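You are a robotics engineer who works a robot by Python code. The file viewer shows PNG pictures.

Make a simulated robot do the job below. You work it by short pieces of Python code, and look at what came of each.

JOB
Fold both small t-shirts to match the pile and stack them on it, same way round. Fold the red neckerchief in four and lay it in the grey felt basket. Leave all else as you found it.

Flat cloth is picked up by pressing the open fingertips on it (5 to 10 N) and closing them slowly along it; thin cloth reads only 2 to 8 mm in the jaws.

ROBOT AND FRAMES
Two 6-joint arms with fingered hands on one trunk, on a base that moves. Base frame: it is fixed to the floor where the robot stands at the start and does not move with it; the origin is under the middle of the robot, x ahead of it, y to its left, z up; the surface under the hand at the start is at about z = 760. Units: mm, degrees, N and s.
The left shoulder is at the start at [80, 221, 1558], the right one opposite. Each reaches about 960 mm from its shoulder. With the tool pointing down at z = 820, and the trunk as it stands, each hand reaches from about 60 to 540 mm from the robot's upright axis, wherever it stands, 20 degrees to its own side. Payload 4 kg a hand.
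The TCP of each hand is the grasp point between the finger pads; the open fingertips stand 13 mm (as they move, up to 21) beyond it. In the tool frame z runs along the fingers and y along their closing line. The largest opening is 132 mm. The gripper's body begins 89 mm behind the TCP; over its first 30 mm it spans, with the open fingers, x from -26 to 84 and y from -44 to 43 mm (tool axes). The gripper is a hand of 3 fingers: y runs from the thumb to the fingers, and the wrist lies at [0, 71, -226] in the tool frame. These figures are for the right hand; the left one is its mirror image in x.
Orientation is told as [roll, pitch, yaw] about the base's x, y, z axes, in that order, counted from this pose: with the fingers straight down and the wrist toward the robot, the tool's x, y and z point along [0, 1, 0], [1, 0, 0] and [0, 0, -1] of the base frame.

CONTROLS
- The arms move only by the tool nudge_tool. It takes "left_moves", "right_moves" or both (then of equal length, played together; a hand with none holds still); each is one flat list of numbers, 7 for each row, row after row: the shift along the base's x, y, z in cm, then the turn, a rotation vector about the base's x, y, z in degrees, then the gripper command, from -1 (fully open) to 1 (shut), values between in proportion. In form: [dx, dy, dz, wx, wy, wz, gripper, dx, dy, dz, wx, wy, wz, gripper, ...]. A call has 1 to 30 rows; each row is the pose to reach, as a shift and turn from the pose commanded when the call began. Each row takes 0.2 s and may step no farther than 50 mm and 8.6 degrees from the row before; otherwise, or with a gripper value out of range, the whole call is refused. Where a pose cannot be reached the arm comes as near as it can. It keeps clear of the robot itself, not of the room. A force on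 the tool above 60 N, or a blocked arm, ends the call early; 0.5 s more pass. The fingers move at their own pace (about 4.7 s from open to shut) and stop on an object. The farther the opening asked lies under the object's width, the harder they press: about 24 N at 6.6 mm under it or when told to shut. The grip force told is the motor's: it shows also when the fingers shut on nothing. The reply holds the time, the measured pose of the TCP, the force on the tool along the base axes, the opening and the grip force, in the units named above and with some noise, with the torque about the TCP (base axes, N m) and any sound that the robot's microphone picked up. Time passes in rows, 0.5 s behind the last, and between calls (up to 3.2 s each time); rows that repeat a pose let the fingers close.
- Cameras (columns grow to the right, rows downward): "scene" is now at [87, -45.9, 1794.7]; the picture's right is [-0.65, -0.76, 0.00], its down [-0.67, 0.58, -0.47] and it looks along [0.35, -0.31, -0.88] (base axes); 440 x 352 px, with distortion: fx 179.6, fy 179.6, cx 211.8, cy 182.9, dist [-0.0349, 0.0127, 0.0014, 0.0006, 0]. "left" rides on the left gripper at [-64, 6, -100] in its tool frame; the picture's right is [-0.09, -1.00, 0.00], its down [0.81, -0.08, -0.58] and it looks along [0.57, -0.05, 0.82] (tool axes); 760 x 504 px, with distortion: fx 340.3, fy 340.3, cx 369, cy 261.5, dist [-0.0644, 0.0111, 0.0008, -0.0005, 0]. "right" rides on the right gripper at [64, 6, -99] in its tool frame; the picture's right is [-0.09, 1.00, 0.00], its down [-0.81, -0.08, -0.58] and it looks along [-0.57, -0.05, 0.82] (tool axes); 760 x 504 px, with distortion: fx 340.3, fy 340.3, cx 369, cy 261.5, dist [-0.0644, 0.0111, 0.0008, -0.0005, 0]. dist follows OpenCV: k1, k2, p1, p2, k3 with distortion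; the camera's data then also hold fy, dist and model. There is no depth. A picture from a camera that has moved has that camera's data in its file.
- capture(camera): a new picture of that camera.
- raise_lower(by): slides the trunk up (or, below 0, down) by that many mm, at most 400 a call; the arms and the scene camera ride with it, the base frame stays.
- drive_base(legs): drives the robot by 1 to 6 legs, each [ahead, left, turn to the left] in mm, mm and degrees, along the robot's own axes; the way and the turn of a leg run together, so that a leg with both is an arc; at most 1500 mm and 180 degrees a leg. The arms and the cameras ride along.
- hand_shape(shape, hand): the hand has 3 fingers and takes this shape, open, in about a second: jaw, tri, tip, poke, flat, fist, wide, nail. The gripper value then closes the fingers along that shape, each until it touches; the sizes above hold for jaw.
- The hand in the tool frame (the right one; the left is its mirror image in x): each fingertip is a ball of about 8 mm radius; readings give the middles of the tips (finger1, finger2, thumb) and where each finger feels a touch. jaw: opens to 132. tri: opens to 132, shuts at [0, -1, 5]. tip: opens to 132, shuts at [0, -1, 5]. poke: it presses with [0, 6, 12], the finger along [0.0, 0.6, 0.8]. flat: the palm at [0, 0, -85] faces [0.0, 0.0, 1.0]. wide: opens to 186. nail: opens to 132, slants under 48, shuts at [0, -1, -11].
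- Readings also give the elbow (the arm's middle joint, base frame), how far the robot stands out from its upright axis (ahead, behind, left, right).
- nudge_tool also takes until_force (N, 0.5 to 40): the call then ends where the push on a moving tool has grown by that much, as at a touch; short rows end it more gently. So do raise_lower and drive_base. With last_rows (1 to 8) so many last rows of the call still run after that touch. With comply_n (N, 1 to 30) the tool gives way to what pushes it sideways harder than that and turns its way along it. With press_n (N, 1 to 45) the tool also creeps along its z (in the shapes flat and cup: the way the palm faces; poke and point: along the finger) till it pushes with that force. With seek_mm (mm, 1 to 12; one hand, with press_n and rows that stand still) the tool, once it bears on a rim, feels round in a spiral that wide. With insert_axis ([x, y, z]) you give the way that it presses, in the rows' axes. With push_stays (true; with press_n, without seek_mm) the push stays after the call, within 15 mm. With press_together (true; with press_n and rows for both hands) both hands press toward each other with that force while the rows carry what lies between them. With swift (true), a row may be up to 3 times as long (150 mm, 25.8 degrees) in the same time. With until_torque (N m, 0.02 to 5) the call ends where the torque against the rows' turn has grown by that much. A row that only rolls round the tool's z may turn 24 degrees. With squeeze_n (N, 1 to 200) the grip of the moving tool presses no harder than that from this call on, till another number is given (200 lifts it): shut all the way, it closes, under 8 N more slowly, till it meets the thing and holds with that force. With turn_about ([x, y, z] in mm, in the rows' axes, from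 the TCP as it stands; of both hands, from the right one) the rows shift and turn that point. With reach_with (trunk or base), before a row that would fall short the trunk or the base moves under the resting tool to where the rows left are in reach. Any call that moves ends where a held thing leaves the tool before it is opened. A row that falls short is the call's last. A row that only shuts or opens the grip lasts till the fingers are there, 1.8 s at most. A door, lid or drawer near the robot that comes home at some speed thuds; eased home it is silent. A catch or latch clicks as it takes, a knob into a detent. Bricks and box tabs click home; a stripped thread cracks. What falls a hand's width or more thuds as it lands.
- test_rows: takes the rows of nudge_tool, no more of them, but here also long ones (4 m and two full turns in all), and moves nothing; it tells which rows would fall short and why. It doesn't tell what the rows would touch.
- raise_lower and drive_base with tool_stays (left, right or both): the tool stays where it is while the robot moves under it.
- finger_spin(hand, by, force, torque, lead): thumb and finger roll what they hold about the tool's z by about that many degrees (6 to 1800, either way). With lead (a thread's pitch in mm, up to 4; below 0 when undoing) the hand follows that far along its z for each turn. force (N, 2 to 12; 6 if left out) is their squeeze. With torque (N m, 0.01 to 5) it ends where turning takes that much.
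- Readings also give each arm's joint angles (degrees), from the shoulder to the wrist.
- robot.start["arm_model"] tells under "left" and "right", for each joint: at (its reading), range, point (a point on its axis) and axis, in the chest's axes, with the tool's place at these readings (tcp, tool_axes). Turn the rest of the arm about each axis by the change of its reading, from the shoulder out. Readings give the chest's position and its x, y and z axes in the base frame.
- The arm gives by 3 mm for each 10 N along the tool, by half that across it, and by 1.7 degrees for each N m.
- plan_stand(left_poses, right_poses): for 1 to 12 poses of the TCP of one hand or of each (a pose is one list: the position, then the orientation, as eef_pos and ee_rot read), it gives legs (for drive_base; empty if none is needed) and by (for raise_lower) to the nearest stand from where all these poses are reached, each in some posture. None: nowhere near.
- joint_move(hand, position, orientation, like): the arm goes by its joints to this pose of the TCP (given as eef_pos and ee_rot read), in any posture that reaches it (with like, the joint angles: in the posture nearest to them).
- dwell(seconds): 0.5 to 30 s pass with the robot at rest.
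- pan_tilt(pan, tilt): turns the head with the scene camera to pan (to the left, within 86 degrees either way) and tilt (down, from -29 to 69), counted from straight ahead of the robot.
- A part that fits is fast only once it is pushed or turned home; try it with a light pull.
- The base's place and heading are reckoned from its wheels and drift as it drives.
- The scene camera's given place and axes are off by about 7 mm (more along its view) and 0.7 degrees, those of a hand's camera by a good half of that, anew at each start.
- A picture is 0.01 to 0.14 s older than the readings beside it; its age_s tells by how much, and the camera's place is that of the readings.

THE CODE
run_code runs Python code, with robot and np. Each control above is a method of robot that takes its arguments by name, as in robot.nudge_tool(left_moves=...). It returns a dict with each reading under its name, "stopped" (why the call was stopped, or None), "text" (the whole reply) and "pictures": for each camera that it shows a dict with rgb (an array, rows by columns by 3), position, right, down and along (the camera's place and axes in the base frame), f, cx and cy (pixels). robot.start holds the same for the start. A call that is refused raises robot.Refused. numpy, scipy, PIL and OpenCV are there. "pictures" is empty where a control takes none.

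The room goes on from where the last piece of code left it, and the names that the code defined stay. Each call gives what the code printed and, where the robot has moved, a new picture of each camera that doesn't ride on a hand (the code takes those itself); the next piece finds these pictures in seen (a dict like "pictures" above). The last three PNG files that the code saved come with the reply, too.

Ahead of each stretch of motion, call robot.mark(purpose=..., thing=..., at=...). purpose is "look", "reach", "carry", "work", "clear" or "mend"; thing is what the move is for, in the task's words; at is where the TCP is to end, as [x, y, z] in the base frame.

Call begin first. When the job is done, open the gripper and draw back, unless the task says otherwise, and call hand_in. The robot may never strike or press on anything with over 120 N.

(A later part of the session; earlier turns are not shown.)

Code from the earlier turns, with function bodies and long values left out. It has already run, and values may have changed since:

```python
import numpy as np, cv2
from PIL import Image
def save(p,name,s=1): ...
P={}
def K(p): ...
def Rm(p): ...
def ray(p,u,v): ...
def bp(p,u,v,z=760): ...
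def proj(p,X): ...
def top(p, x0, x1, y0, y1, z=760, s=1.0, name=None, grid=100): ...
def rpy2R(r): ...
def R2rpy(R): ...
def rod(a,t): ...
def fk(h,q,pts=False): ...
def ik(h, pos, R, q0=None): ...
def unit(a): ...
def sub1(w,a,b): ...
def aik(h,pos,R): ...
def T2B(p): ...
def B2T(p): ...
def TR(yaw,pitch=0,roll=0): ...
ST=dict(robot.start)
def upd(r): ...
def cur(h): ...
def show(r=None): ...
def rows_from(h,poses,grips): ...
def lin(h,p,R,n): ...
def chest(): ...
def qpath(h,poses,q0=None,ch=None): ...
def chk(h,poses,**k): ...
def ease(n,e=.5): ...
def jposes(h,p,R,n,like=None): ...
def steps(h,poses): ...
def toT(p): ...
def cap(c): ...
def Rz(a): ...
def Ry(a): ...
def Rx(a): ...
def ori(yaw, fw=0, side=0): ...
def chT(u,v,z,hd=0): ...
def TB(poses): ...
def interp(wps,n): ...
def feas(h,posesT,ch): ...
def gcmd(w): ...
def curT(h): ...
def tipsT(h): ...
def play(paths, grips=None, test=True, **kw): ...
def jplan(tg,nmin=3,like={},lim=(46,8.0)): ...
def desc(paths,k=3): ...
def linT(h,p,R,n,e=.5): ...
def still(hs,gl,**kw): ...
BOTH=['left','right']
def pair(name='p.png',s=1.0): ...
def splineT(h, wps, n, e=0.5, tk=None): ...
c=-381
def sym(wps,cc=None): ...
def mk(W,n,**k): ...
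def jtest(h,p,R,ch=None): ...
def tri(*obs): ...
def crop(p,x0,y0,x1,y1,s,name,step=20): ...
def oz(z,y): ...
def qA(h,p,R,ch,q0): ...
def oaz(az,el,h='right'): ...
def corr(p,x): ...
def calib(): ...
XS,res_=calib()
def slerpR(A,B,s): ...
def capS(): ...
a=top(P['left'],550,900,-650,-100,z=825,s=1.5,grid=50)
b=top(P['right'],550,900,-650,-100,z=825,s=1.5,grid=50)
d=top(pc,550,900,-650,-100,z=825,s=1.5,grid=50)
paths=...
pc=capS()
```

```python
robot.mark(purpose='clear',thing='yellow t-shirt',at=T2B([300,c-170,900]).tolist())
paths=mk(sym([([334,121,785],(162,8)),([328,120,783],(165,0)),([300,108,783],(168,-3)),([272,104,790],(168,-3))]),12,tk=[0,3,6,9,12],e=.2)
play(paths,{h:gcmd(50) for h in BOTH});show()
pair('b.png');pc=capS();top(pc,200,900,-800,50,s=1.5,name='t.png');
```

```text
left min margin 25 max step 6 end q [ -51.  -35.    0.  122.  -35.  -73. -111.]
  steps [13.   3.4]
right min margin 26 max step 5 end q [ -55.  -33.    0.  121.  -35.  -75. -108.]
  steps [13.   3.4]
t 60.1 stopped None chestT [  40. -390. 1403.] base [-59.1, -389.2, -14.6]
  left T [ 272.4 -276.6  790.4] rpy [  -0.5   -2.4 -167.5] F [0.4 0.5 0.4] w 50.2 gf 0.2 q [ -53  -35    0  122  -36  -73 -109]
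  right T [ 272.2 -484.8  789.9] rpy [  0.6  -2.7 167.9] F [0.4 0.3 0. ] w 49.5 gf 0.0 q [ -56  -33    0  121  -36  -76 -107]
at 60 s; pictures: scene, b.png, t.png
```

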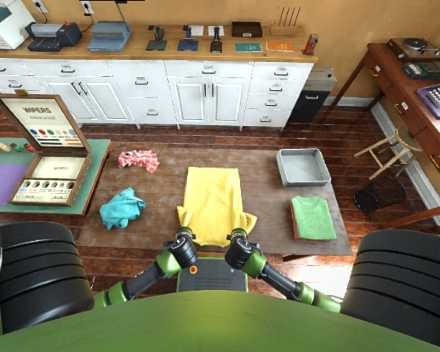

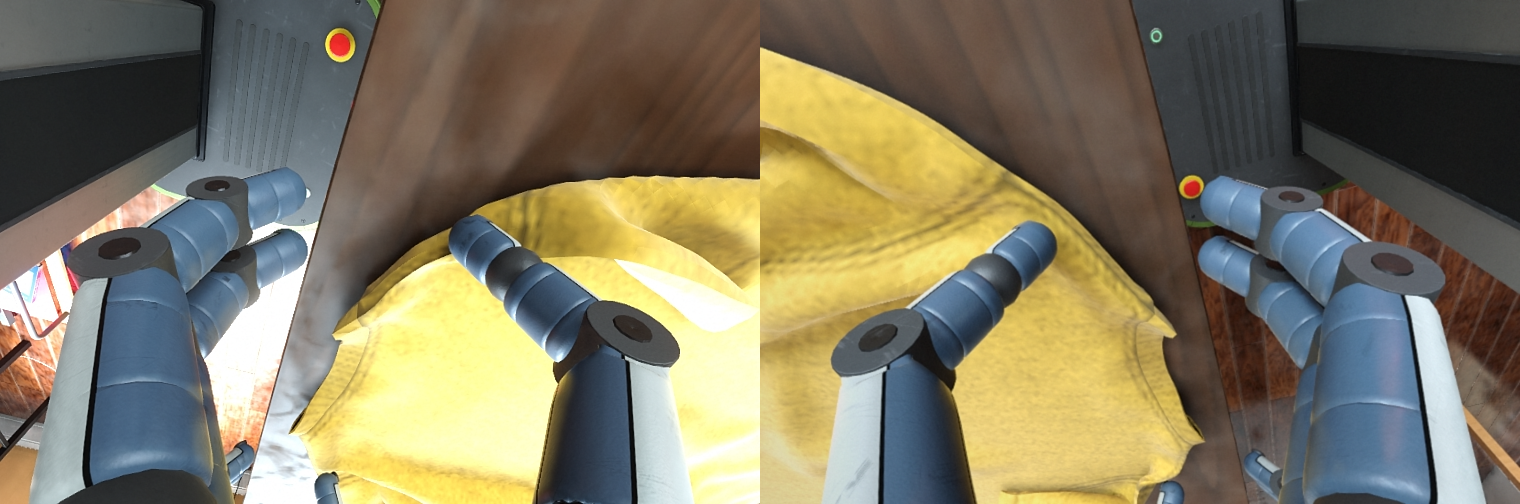

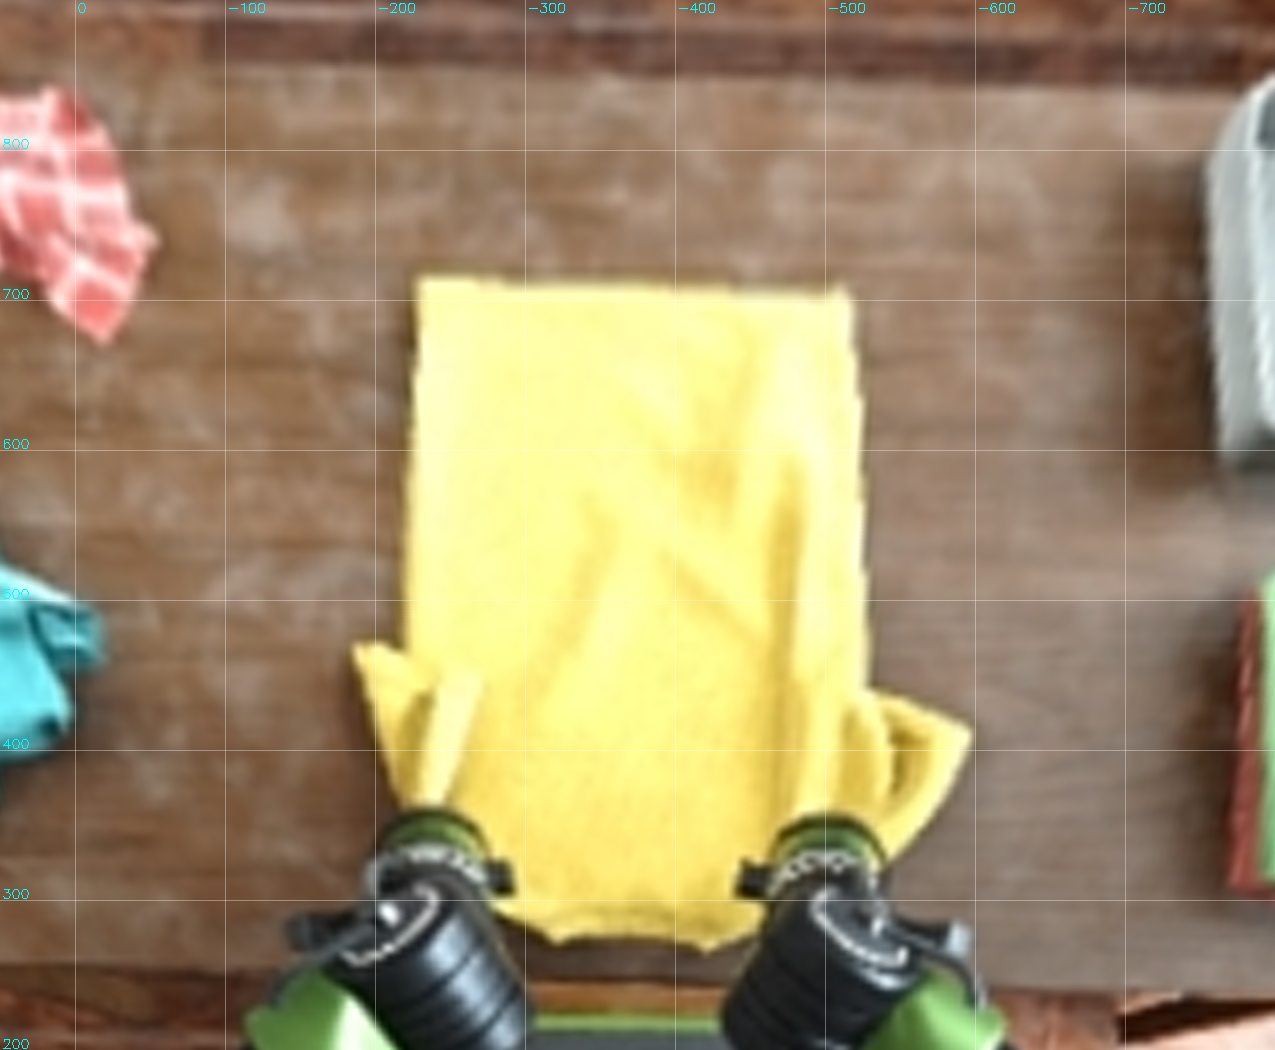

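```python
robot.mark(purpose='reach',thing='yellow t-shirt, sleeves',at=T2B([430,c-230,900]).tolist())
paths=mk(sym([([280,118,835],(165,0)),([410,215,900],(160,0))]),8)
play(paths,{h:gcmd(60) for h in BOTH});show()
def views(x0=250,x1=760,y0=-680,y1=-100,s=1.4,z=763,name='t.png'):
    a=top(cap('left'),x0,x1,y0,y1,z=z,s=s,grid=50);b=top(cap('right'),x0,x1,y0,y1,z=z,s=s,grid=50)
    Image.fromarray(np.hstack([a,b])).save(name)
pair('b.png');views();pc=capS();top(pc,200,900,-800,50,s=1.5,name='s.png');
```

```text
left min margin 10 max step 10 end q [  -6.  -22.    0.  132.  -17.  -74. -155.]
  steps [36.5  1.8]
right min margin 11 max step 10 end q [  -9.  -22.    0.  132.  -19.  -75. -151.]
  steps [36.8  2. ]
t 62.5 stopped None chestT [  40. -390. 1403.] base [-59.1, -389.2, -14.6]
  left T [ 410.  -166.1  900.2] rpy [ 1.000e-01 -5.000e-01 -1.602e+02] F [-0.2 -0.1 -0.2] w 59.7 gf 0.1 q [  -5  -22    0  133  -16  -74 -156]
  right T [ 410.2 -596.2  900.4] rpy [ 1.000e-01 -1.000e-01  1.601e+02] F [-0.2  0.9  0.1] w 59.4 gf 0.1 q [ -10  -22    0  133  -19  -76 -151]
at 62 s; pictures: scene, b.png, t.png, s.png
```

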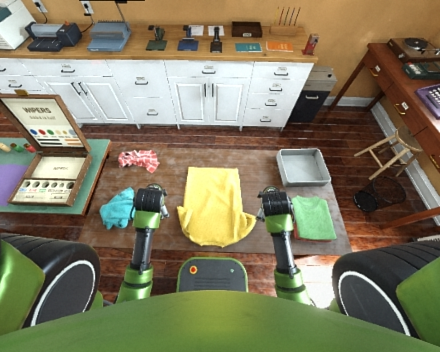

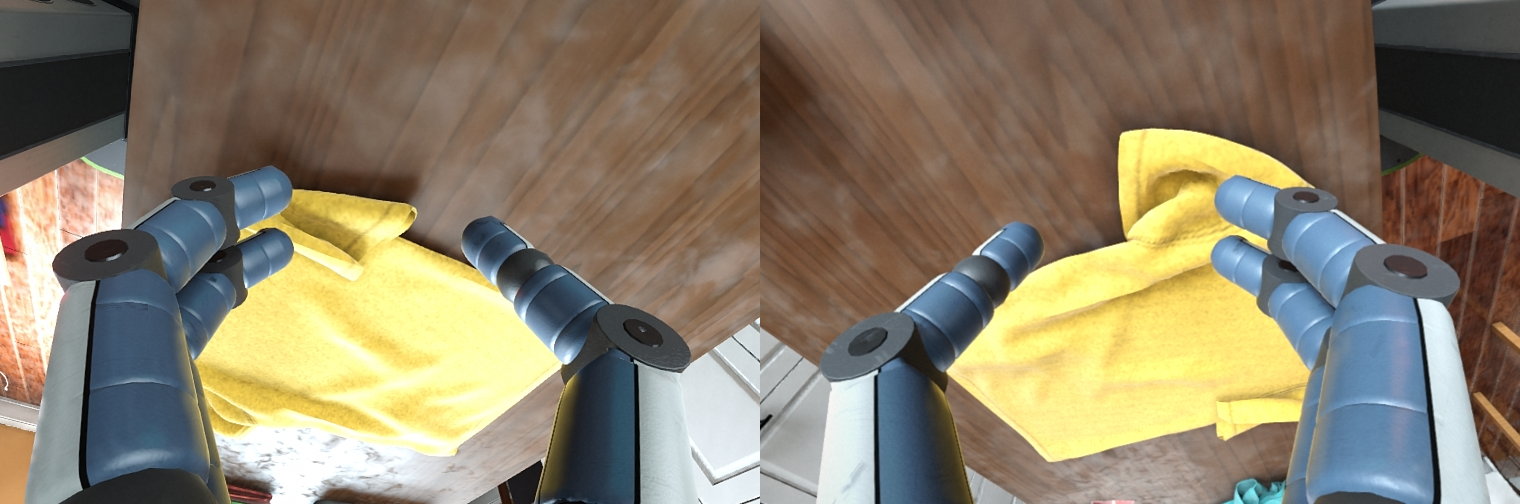

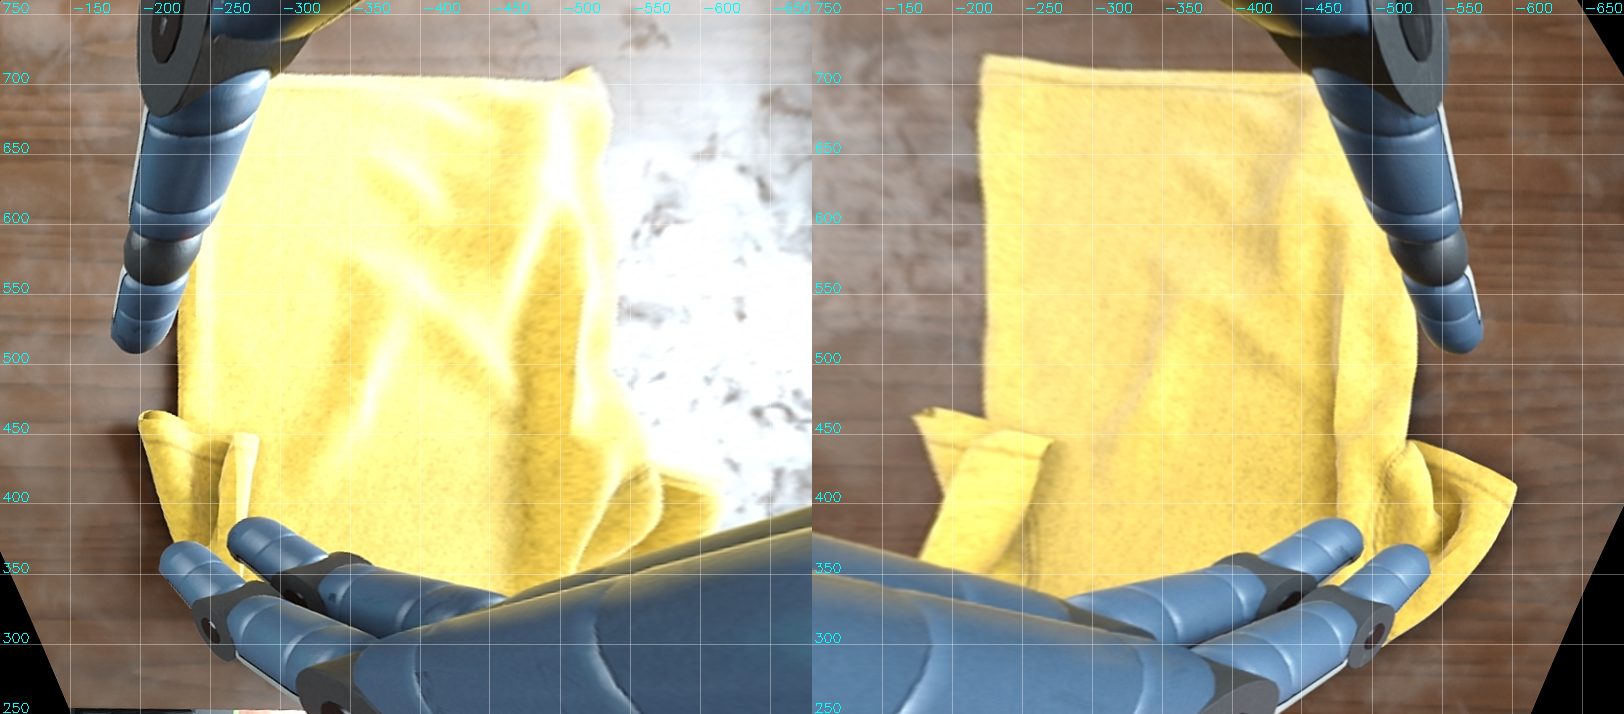

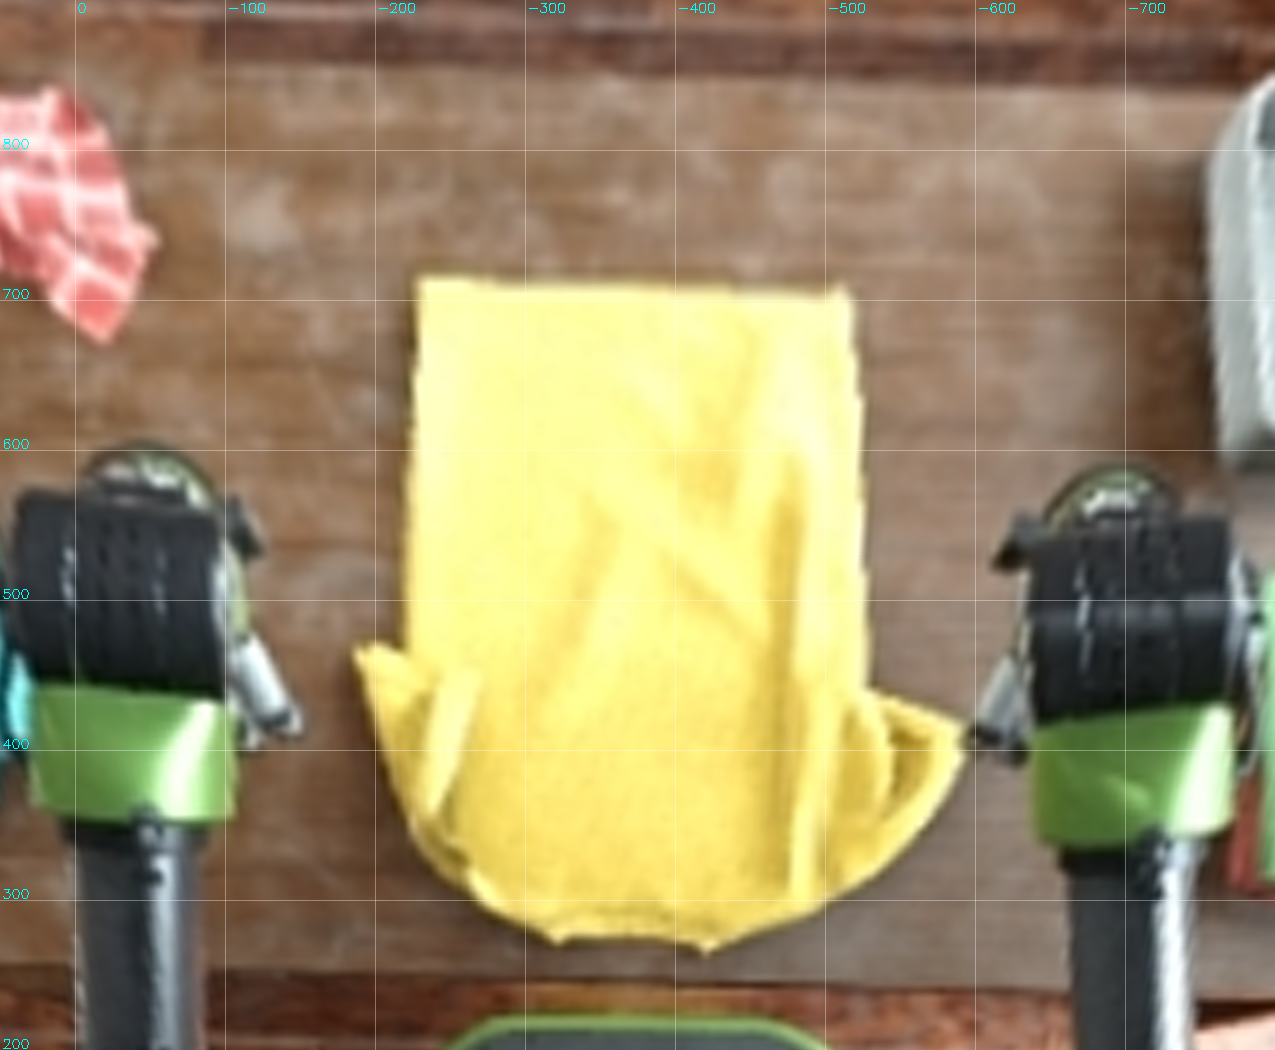

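```python
def enh(p):
    q=dict(p); a=p['rgb'].astype(float); g=a[...,2]*1.0+a[...,1]*.6; m=cv2.GaussianBlur(g,(0,0),12); h=np.clip(128+(g-m)*3.0,0,255)
    q['rgb']=np.clip(a*.45+h[...,None]*.55,0,255).astype(np.uint8); return q
crop(enh(P['left']),180,160,600,470,3,'l.png');crop(enh(P['right']),160,110,580,470,3,'r.png');
```

```text
at 62 s; pictures: l.png, r.png
```

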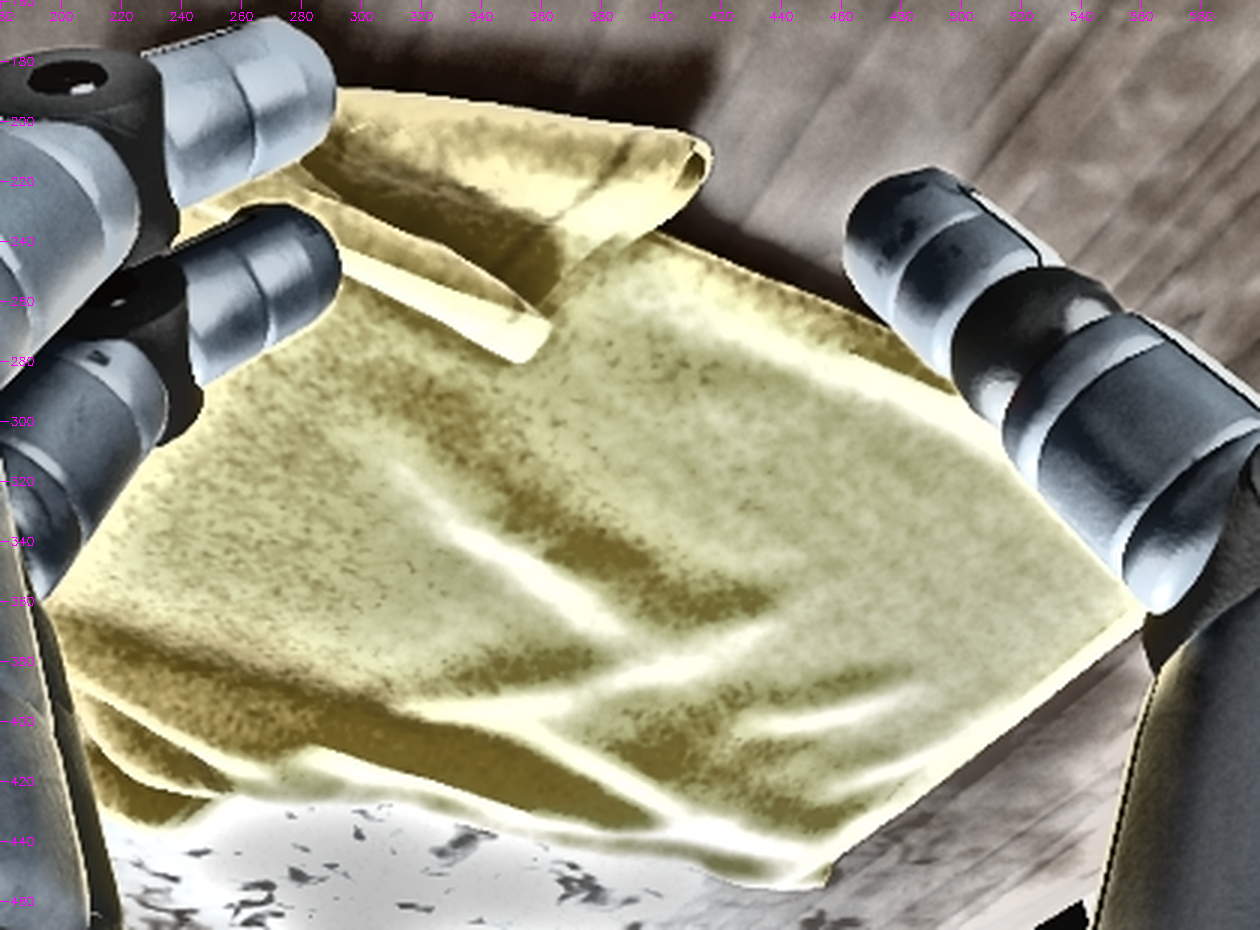

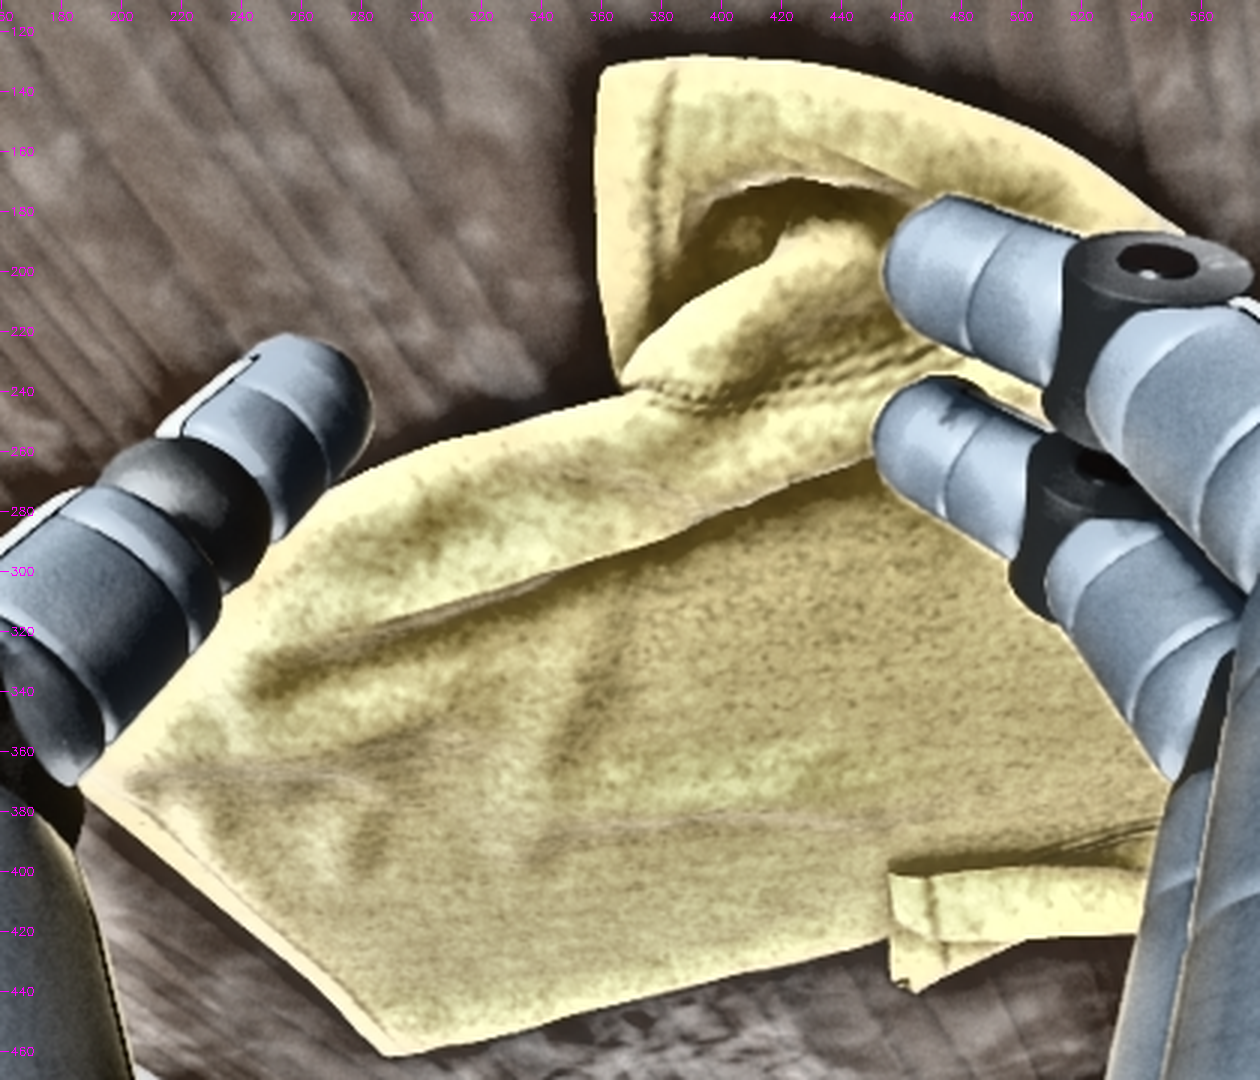

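```python
pl_,pr=P['left'],P['right']
print('L tip',tri((pl_,355,280),(pr,456.5,401)))
print('L ridge',tri((pl_,363.5,266),(pr,457,420)))
print('L outer',tri((pl_,414,208),(pr,464,440)))
print('R tip',tri((pr,361,133),(pl_,236,435)))
print('R armpit',tri((pr,372,239),(pl_,283,411)))
print('hem R',tri((pl_,455,454),(P['scene'],237.7,168.5)))
for k,uv in dict(a=(361,133),b=(400,128),c=(440,133),d=(500,153),e=(358,180),f=(365,235)).items(): print(k,bp(pr,*uv,766).round())
a=top(enh(pl_),280,500,-330,-150,z=775,s=4,grid=20);b=top(enh(pr),280,500,-330,-150,z=775,s=4,grid=20)
Image.fromarray(np.hstack([a,b])).save('t.png')
```

```text
L tip (array([ 446.3, -278.9,  768.3]), [1.8, 1.8])
L ridge (array([ 449.4, -256.8,  777.8]), [3.3, 3.3])
L outer (array([ 459.2, -195.4,  773.8]), [0.5, 0.5])
R tip (array([ 411.6, -603.4,  763.7]), [1.4, 1.4])
R armpit (array([ 448.1, -520.6,  758.5]), [4.9, 4.9])
hem R (array([ 706. , -517.4,  762. ]), [5.2, 5.2])
a [ 413. -604.  766.]
b [ 388. -596.  766.]
c [ 365. -581.  766.]
d [ 331. -551.  766.]
e [ 429. -575.  766.]
f [ 445. -531.  766.]
at 62 s; pictures: t.png
```

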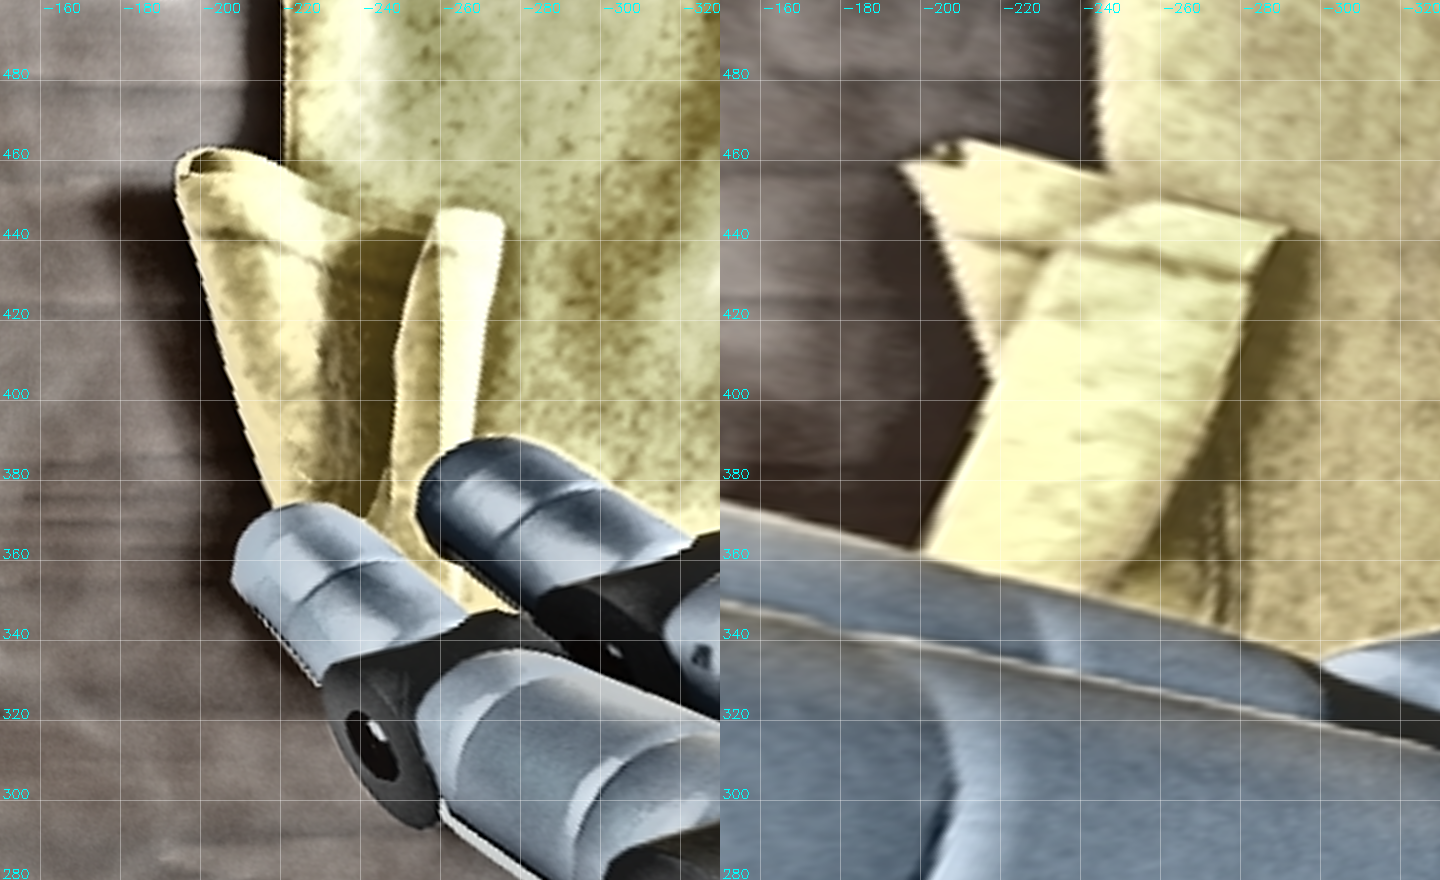

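```python
W={'left':[([418,-240,840],(-115,0,0)),([420,-259,800],(-100,0,0)),([420,-259,783],(-100,0,0))],
   'right':[([388,-582,830],(153,0,0)),([383,-578,800],(151,0,0)),([383,-578,785],(151,0,0))]}
paths=mk(W,11,tk=[0,6,9,11],e=.3)
play(paths,{'left':gcmd(36),'right':gcmd(44)});show()
pair('b.png')
```

```text
left min margin 8 max step 11 end q [ -29.   -7.    0.  101.  -39. -105.  -78.]
  steps [18.2  8.1]
right min margin 16 max step 3 end q [ -18.  -26.    0.  115.  -31.  -64. -126.]
  steps [13.5  1.3]
t 66.0 stopped None chestT [  41. -391. 1403.] base [-59.1, -389.2, -14.6]
  left T [ 419.9 -258.7  782.5] rpy [   0.     0.5 -100. ] F [0.1 0.  0.7] w 34.6 gf 0.0 q [ -29   -8    0  101  -39 -105  -77]
  right T [ 382.8 -577.9  784.5] rpy [  0.   -0.2 150.9] F [ 0.1 -0.1  0.4] w 43.2 gf 0.0 q [ -18  -26    0  116  -32  -64 -125]
at 66 s; pictures: scene, b.png
```

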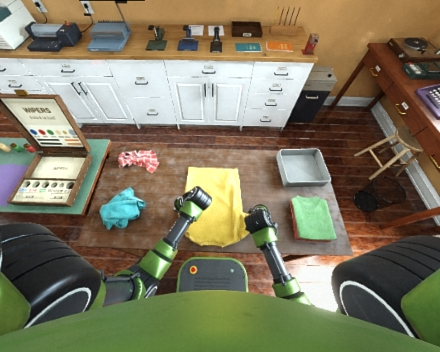

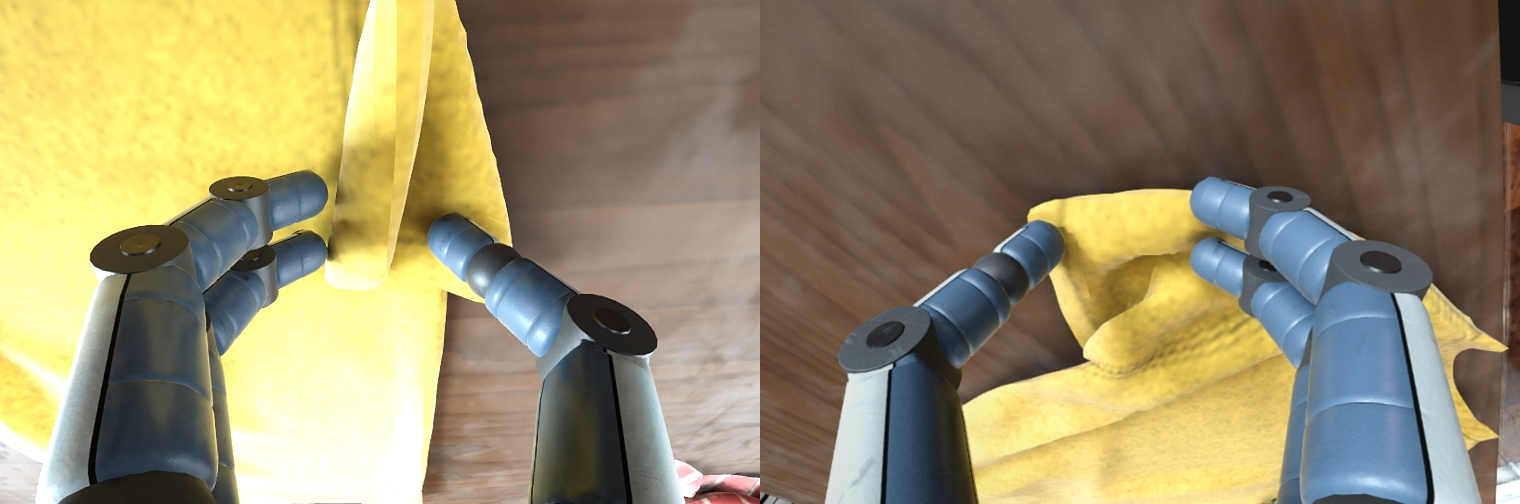

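```python
play({'left':linT('left',[420,-260,781.5],ori(-100),4,0),'right':linT('right',[377,-571,778],ori(151),4,0)},{'left':list(np.linspace(gcmd(34),1,5)[1:])},test=False)
def pinch(hs,w,f=7,pre=2,n=8):
    still(hs,[gcmd(w)]*pre+list(np.linspace(gcmd(w),1,n+1)[1:])+[1],press_n=f); show()
    for h in hs: print(h,ST[h+'_fingertips'])
pinch(['right'],44)
print(ST['left_fingertips'])
pair('b.png')
```

```text
t 72.0 stopped None chestT [  40. -390. 1403.] base [-59.1, -389.3, -14.6]
  left T [ 419.6 -259.7  782.3] rpy [   0.1    0.  -100. ] F [-0.3 -0.1  0.8] w 0.0 gf 24.4 q [ -29   -8    0  101  -39 -105  -77]
  right T [ 377.3 -570.8  773.5] rpy [ -0.3   0.4 150.9] F [ 0.1 -0.3  8.3] w 8.9 gf 23.9 q [ -21  -26    0  114  -34  -63 -121]
right [[11.3, 7.8, 2.5], [-12.4, 7.5, 3.1], [0.2, -6.6, 0.8]]
[[-12.3, 7.7, 5.9], [11.7, 5.6, 5.9], [-0.5, -5.4, 5.2]]
at 72 s; pictures: scene, b.png
```

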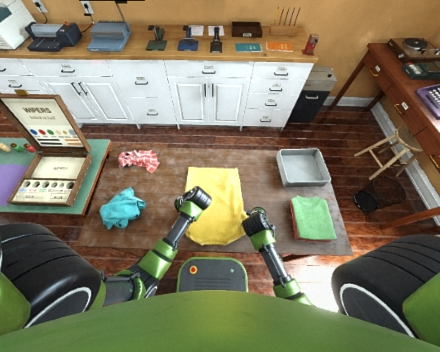

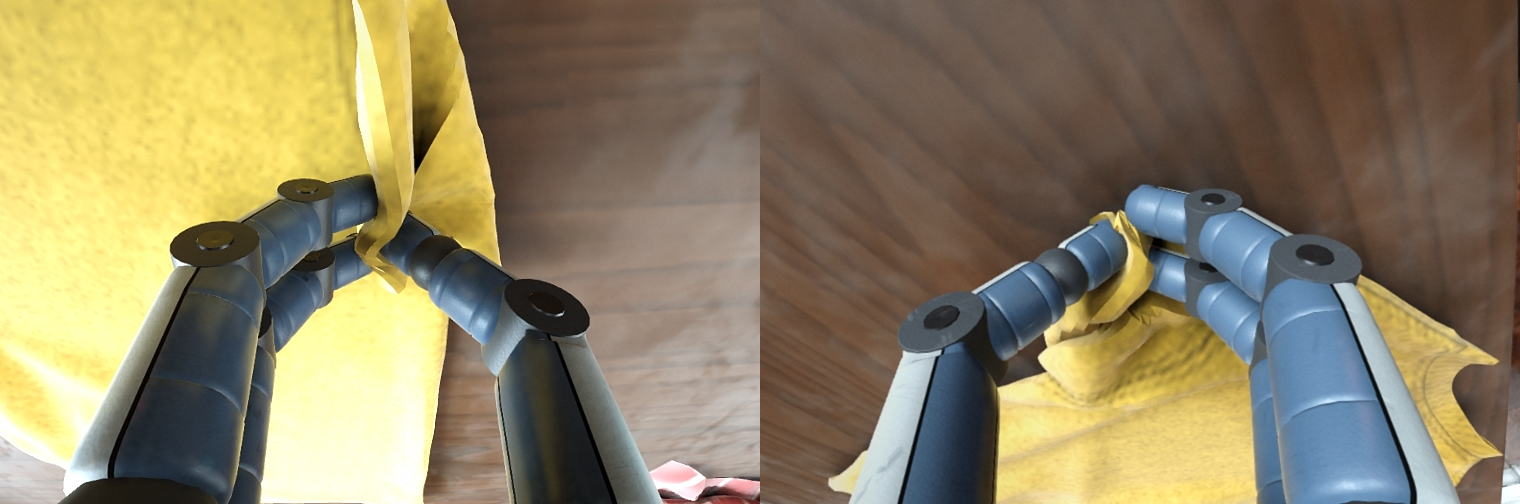

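```python
robot.mark(purpose='work',thing='yellow t-shirt: spread the sleeves',at=T2B([385,-134,782]).tolist())
W={'left':[([415,-245,825],(-102,0,0)),([398,-185,830],(-110,0,-5)),([384,-134,786],(-120,0,-15))],
   'right':[([374,-573,792],(148,0,0)),([368,-580,796],(140,0,-5)),([362,-584,786],(130,0,-12))]}
paths=mk(W,12,tk=[0,3,6,9.5])
play(paths);show()
pair('b.png');pc=capS();top(pc,200,900,-800,50,s=1.5,name='s.png');
```

```text
left min margin 7 max step 6 end q [   8.  -22.    0.  115.  -18.  -71. -123.]
  steps [23.4  3.8]
right min margin 26 max step 4 end q [-32. -22.   0. 111. -50. -89. -99.]
  steps [5.2 3.7]
t 75.0 stopped None chestT [  41. -390. 1403.] base [-59.1, -389.3, -14.6]
  left T [ 384.1 -135.3  785.2] rpy [   7.4  -13.4 -120.9] F [ 0.6 -5.1  0.3] w 0.0 gf 23.6 q [   8  -23    0  115  -18  -71 -123]
  right T [ 362.1 -582.6  783.7] rpy [  8.1   8.8 130.8] F [-0.4  4.5  0.6] w 8.6 gf 23.7 q [-33 -22   0 110 -49 -89 -99]
at 75 s; pictures: scene, b.png, s.png
```

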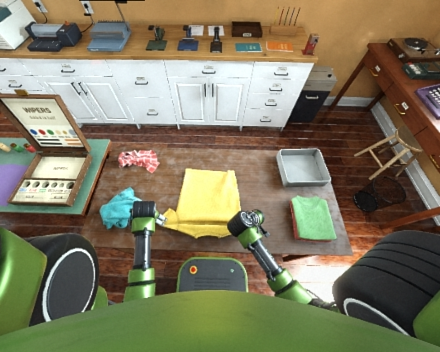

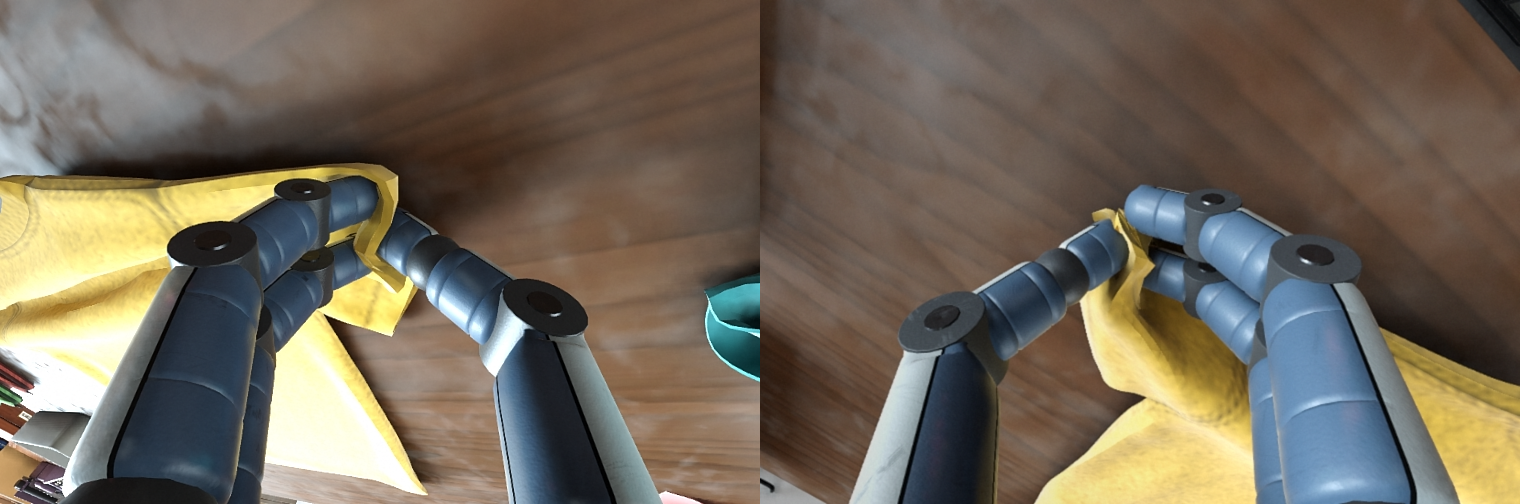

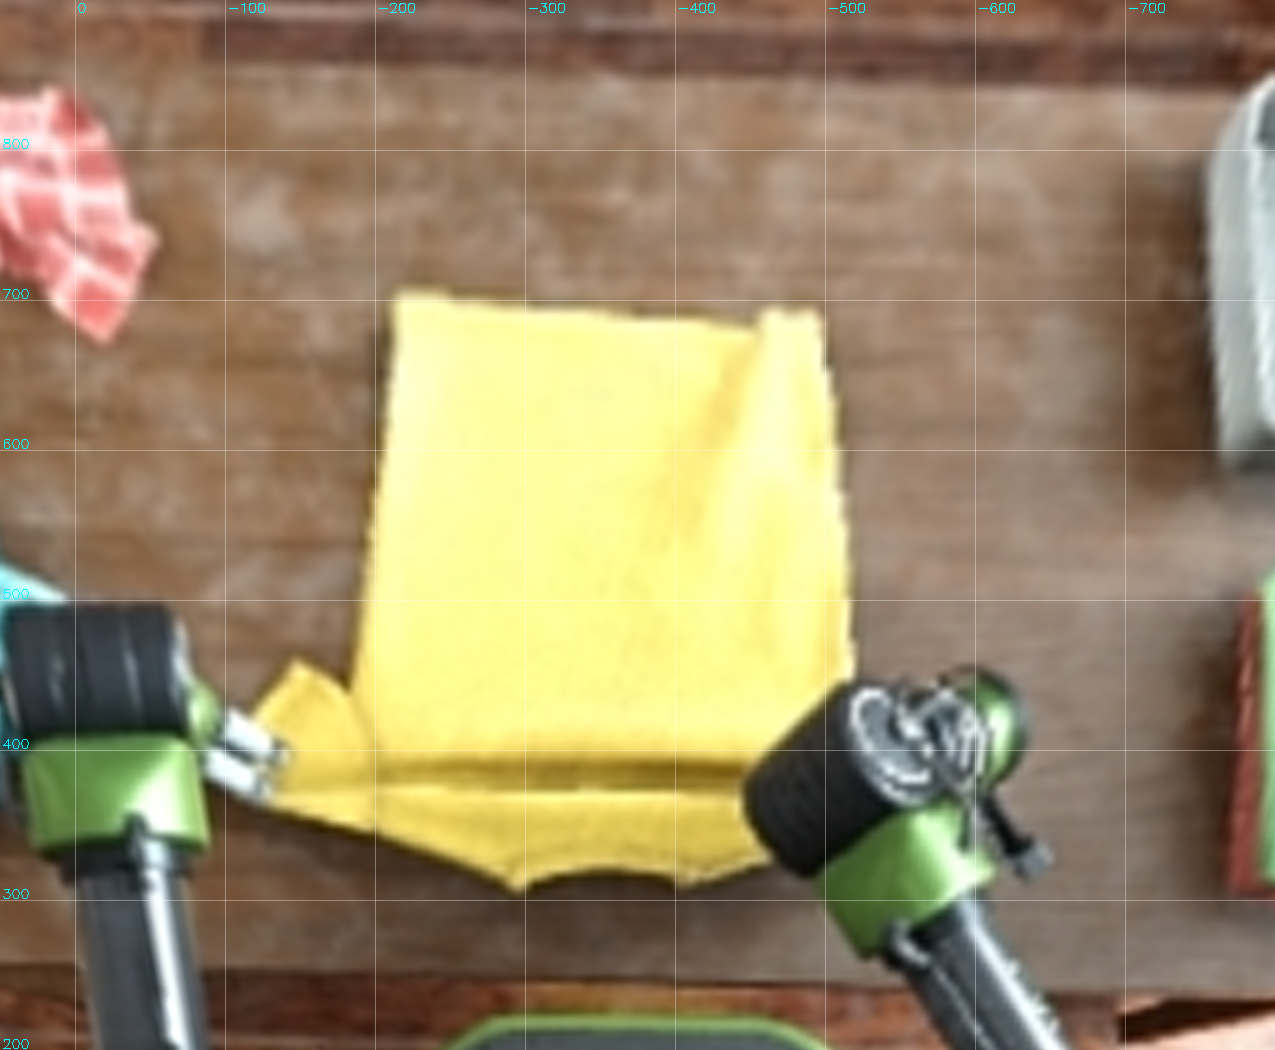

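```python
W={'left':[([374,-141,783],(-120,0,-8)),([370,-141,783],(-120,0,-4))],
   'right':[([354,-579,781],(135,0,-6)),([350,-579,780],(138,0,-3))]}
paths=mk(W,4,e=0)
play(paths);show()
pair('a.png');pc=capS();top(pc,200,900,-800,50,s=1.5,name='s.png');
```

```text
left min margin 32 max step 4 end q [  -5.  -25.    0.  115.  -33.  -74. -110.]
  steps [5.5 2.9]
right min margin 29 max step 4 end q [ -26.  -27.    0.  115.  -41.  -76. -106.]
  steps [4. 3.]
t 76.5 stopped None chestT [  40. -390. 1403.] base [-59.1, -389.2, -14.6]
  left T [ 369.9 -140.5  783.5] rpy [   2.1   -3.5 -119.9] F [ 1.  -3.1 -0.1] w 0.0 gf 24.0 q [  -5  -25    0  116  -33  -74 -110]
  right T [ 349.6 -580.2  779.6] rpy [  2.4   2.1 137.8] F [ 0.4  3.6 -0.1] w 8.6 gf 23.8 q [ -27  -28    0  116  -41  -76 -106]
at 76 s; pictures: scene, a.png, s.png
```

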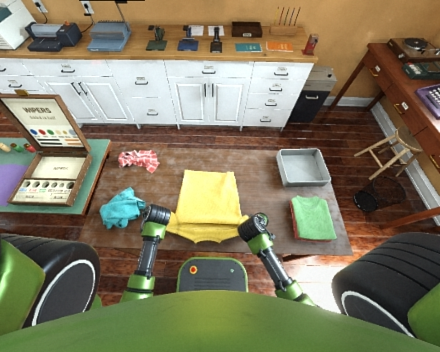

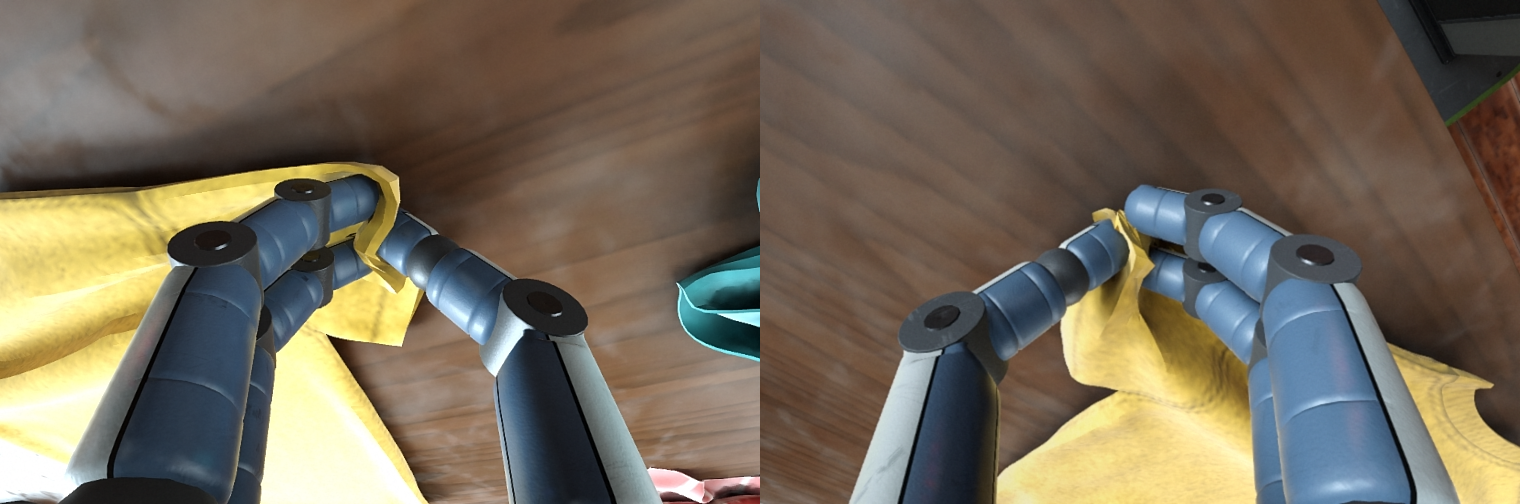

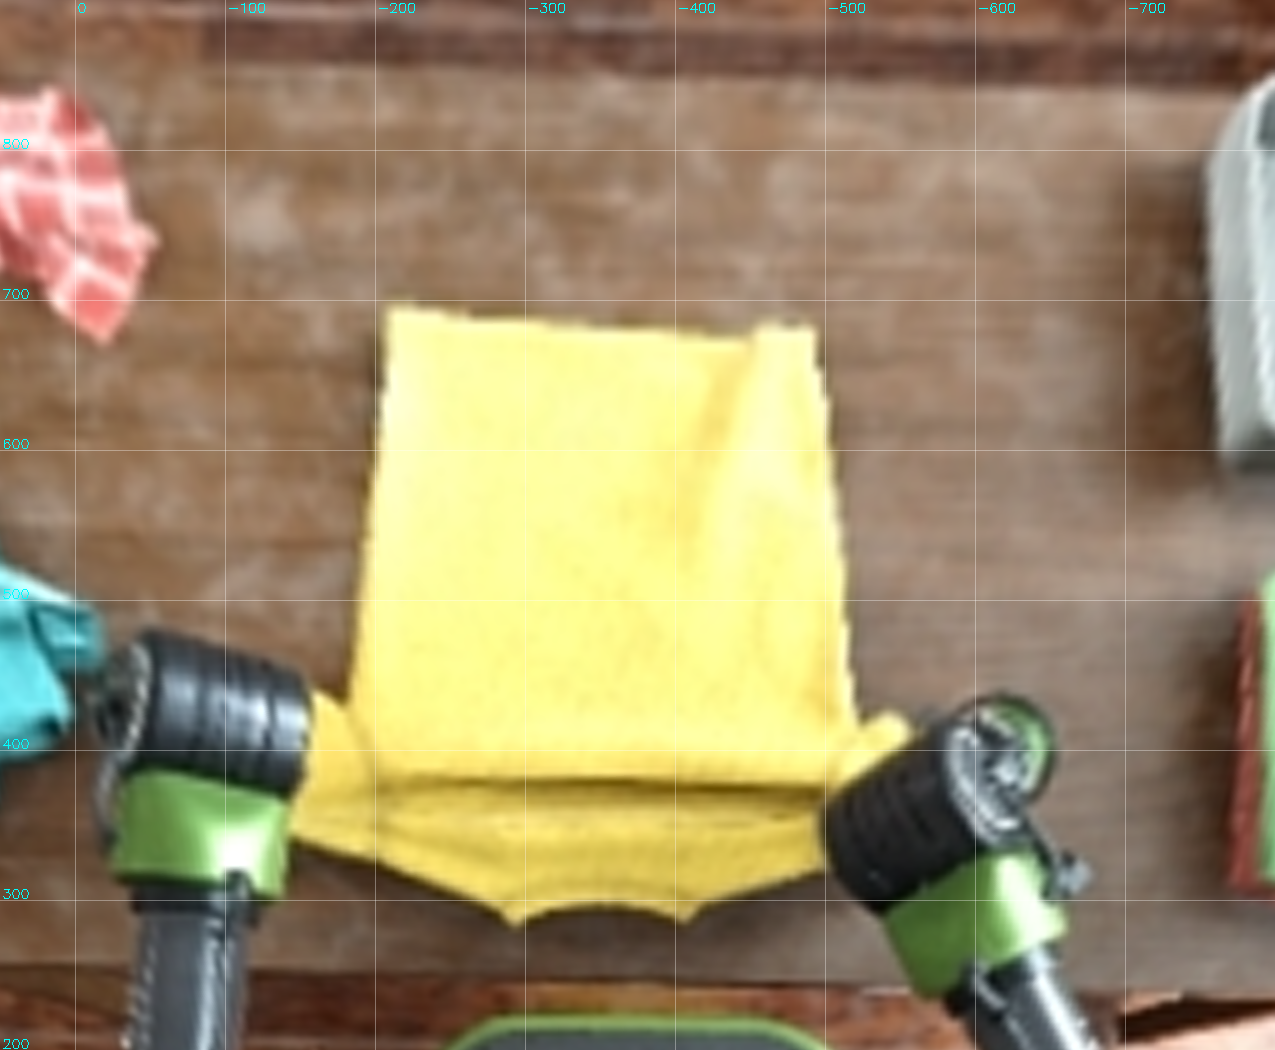

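```python
W={'left':[([373,-152,783],(-120,0,-4)),([374,-150,784],(-120,0,0)),([374,-146,786],(-120,0,0))],
   'right':[([356,-570,780],(138,0,-3)),([358,-572,780],(138,0,0)),([358,-572,781],(138,0,0))]}
paths=mk(W,9,e=0,tk=[0,3,6,9])
play(paths,{h:[1,1,1]+[gcmd(46)]*6 for h in BOTH});show()
pair('a.png');pc=capS();top(pc,200,900,-800,50,s=1.5,name='s.png');
```

```text
left min margin 32 max step 2 end q [ -10.  -24.    0.  114.  -38.  -78. -106.]
  steps [5.9 1.9]
right min margin 32 max step 2 end q [ -24.  -27.    0.  115.  -38.  -74. -108.]
  steps [5.8 1.4]
t 79.0 stopped None chestT [  40. -390. 1403.] base [-59.1, -389.2, -14.6]
  left T [ 373.9 -145.6  786.1] rpy [-1.000e-01  2.000e-01 -1.203e+02] F [-0.3 -0.3  0.5] w 47.2 gf 0.1 q [ -10  -24    0  115  -38  -78 -106]
  right T [ 358.  -572.2  780.7] rpy [ -0.3   0.  138.2] F [-0.3 -0.2 -0.3] w 45.5 gf 0.0 q [ -25  -27    0  116  -38  -74 -107]
at 79 s; pictures: scene, a.png, s.png
```

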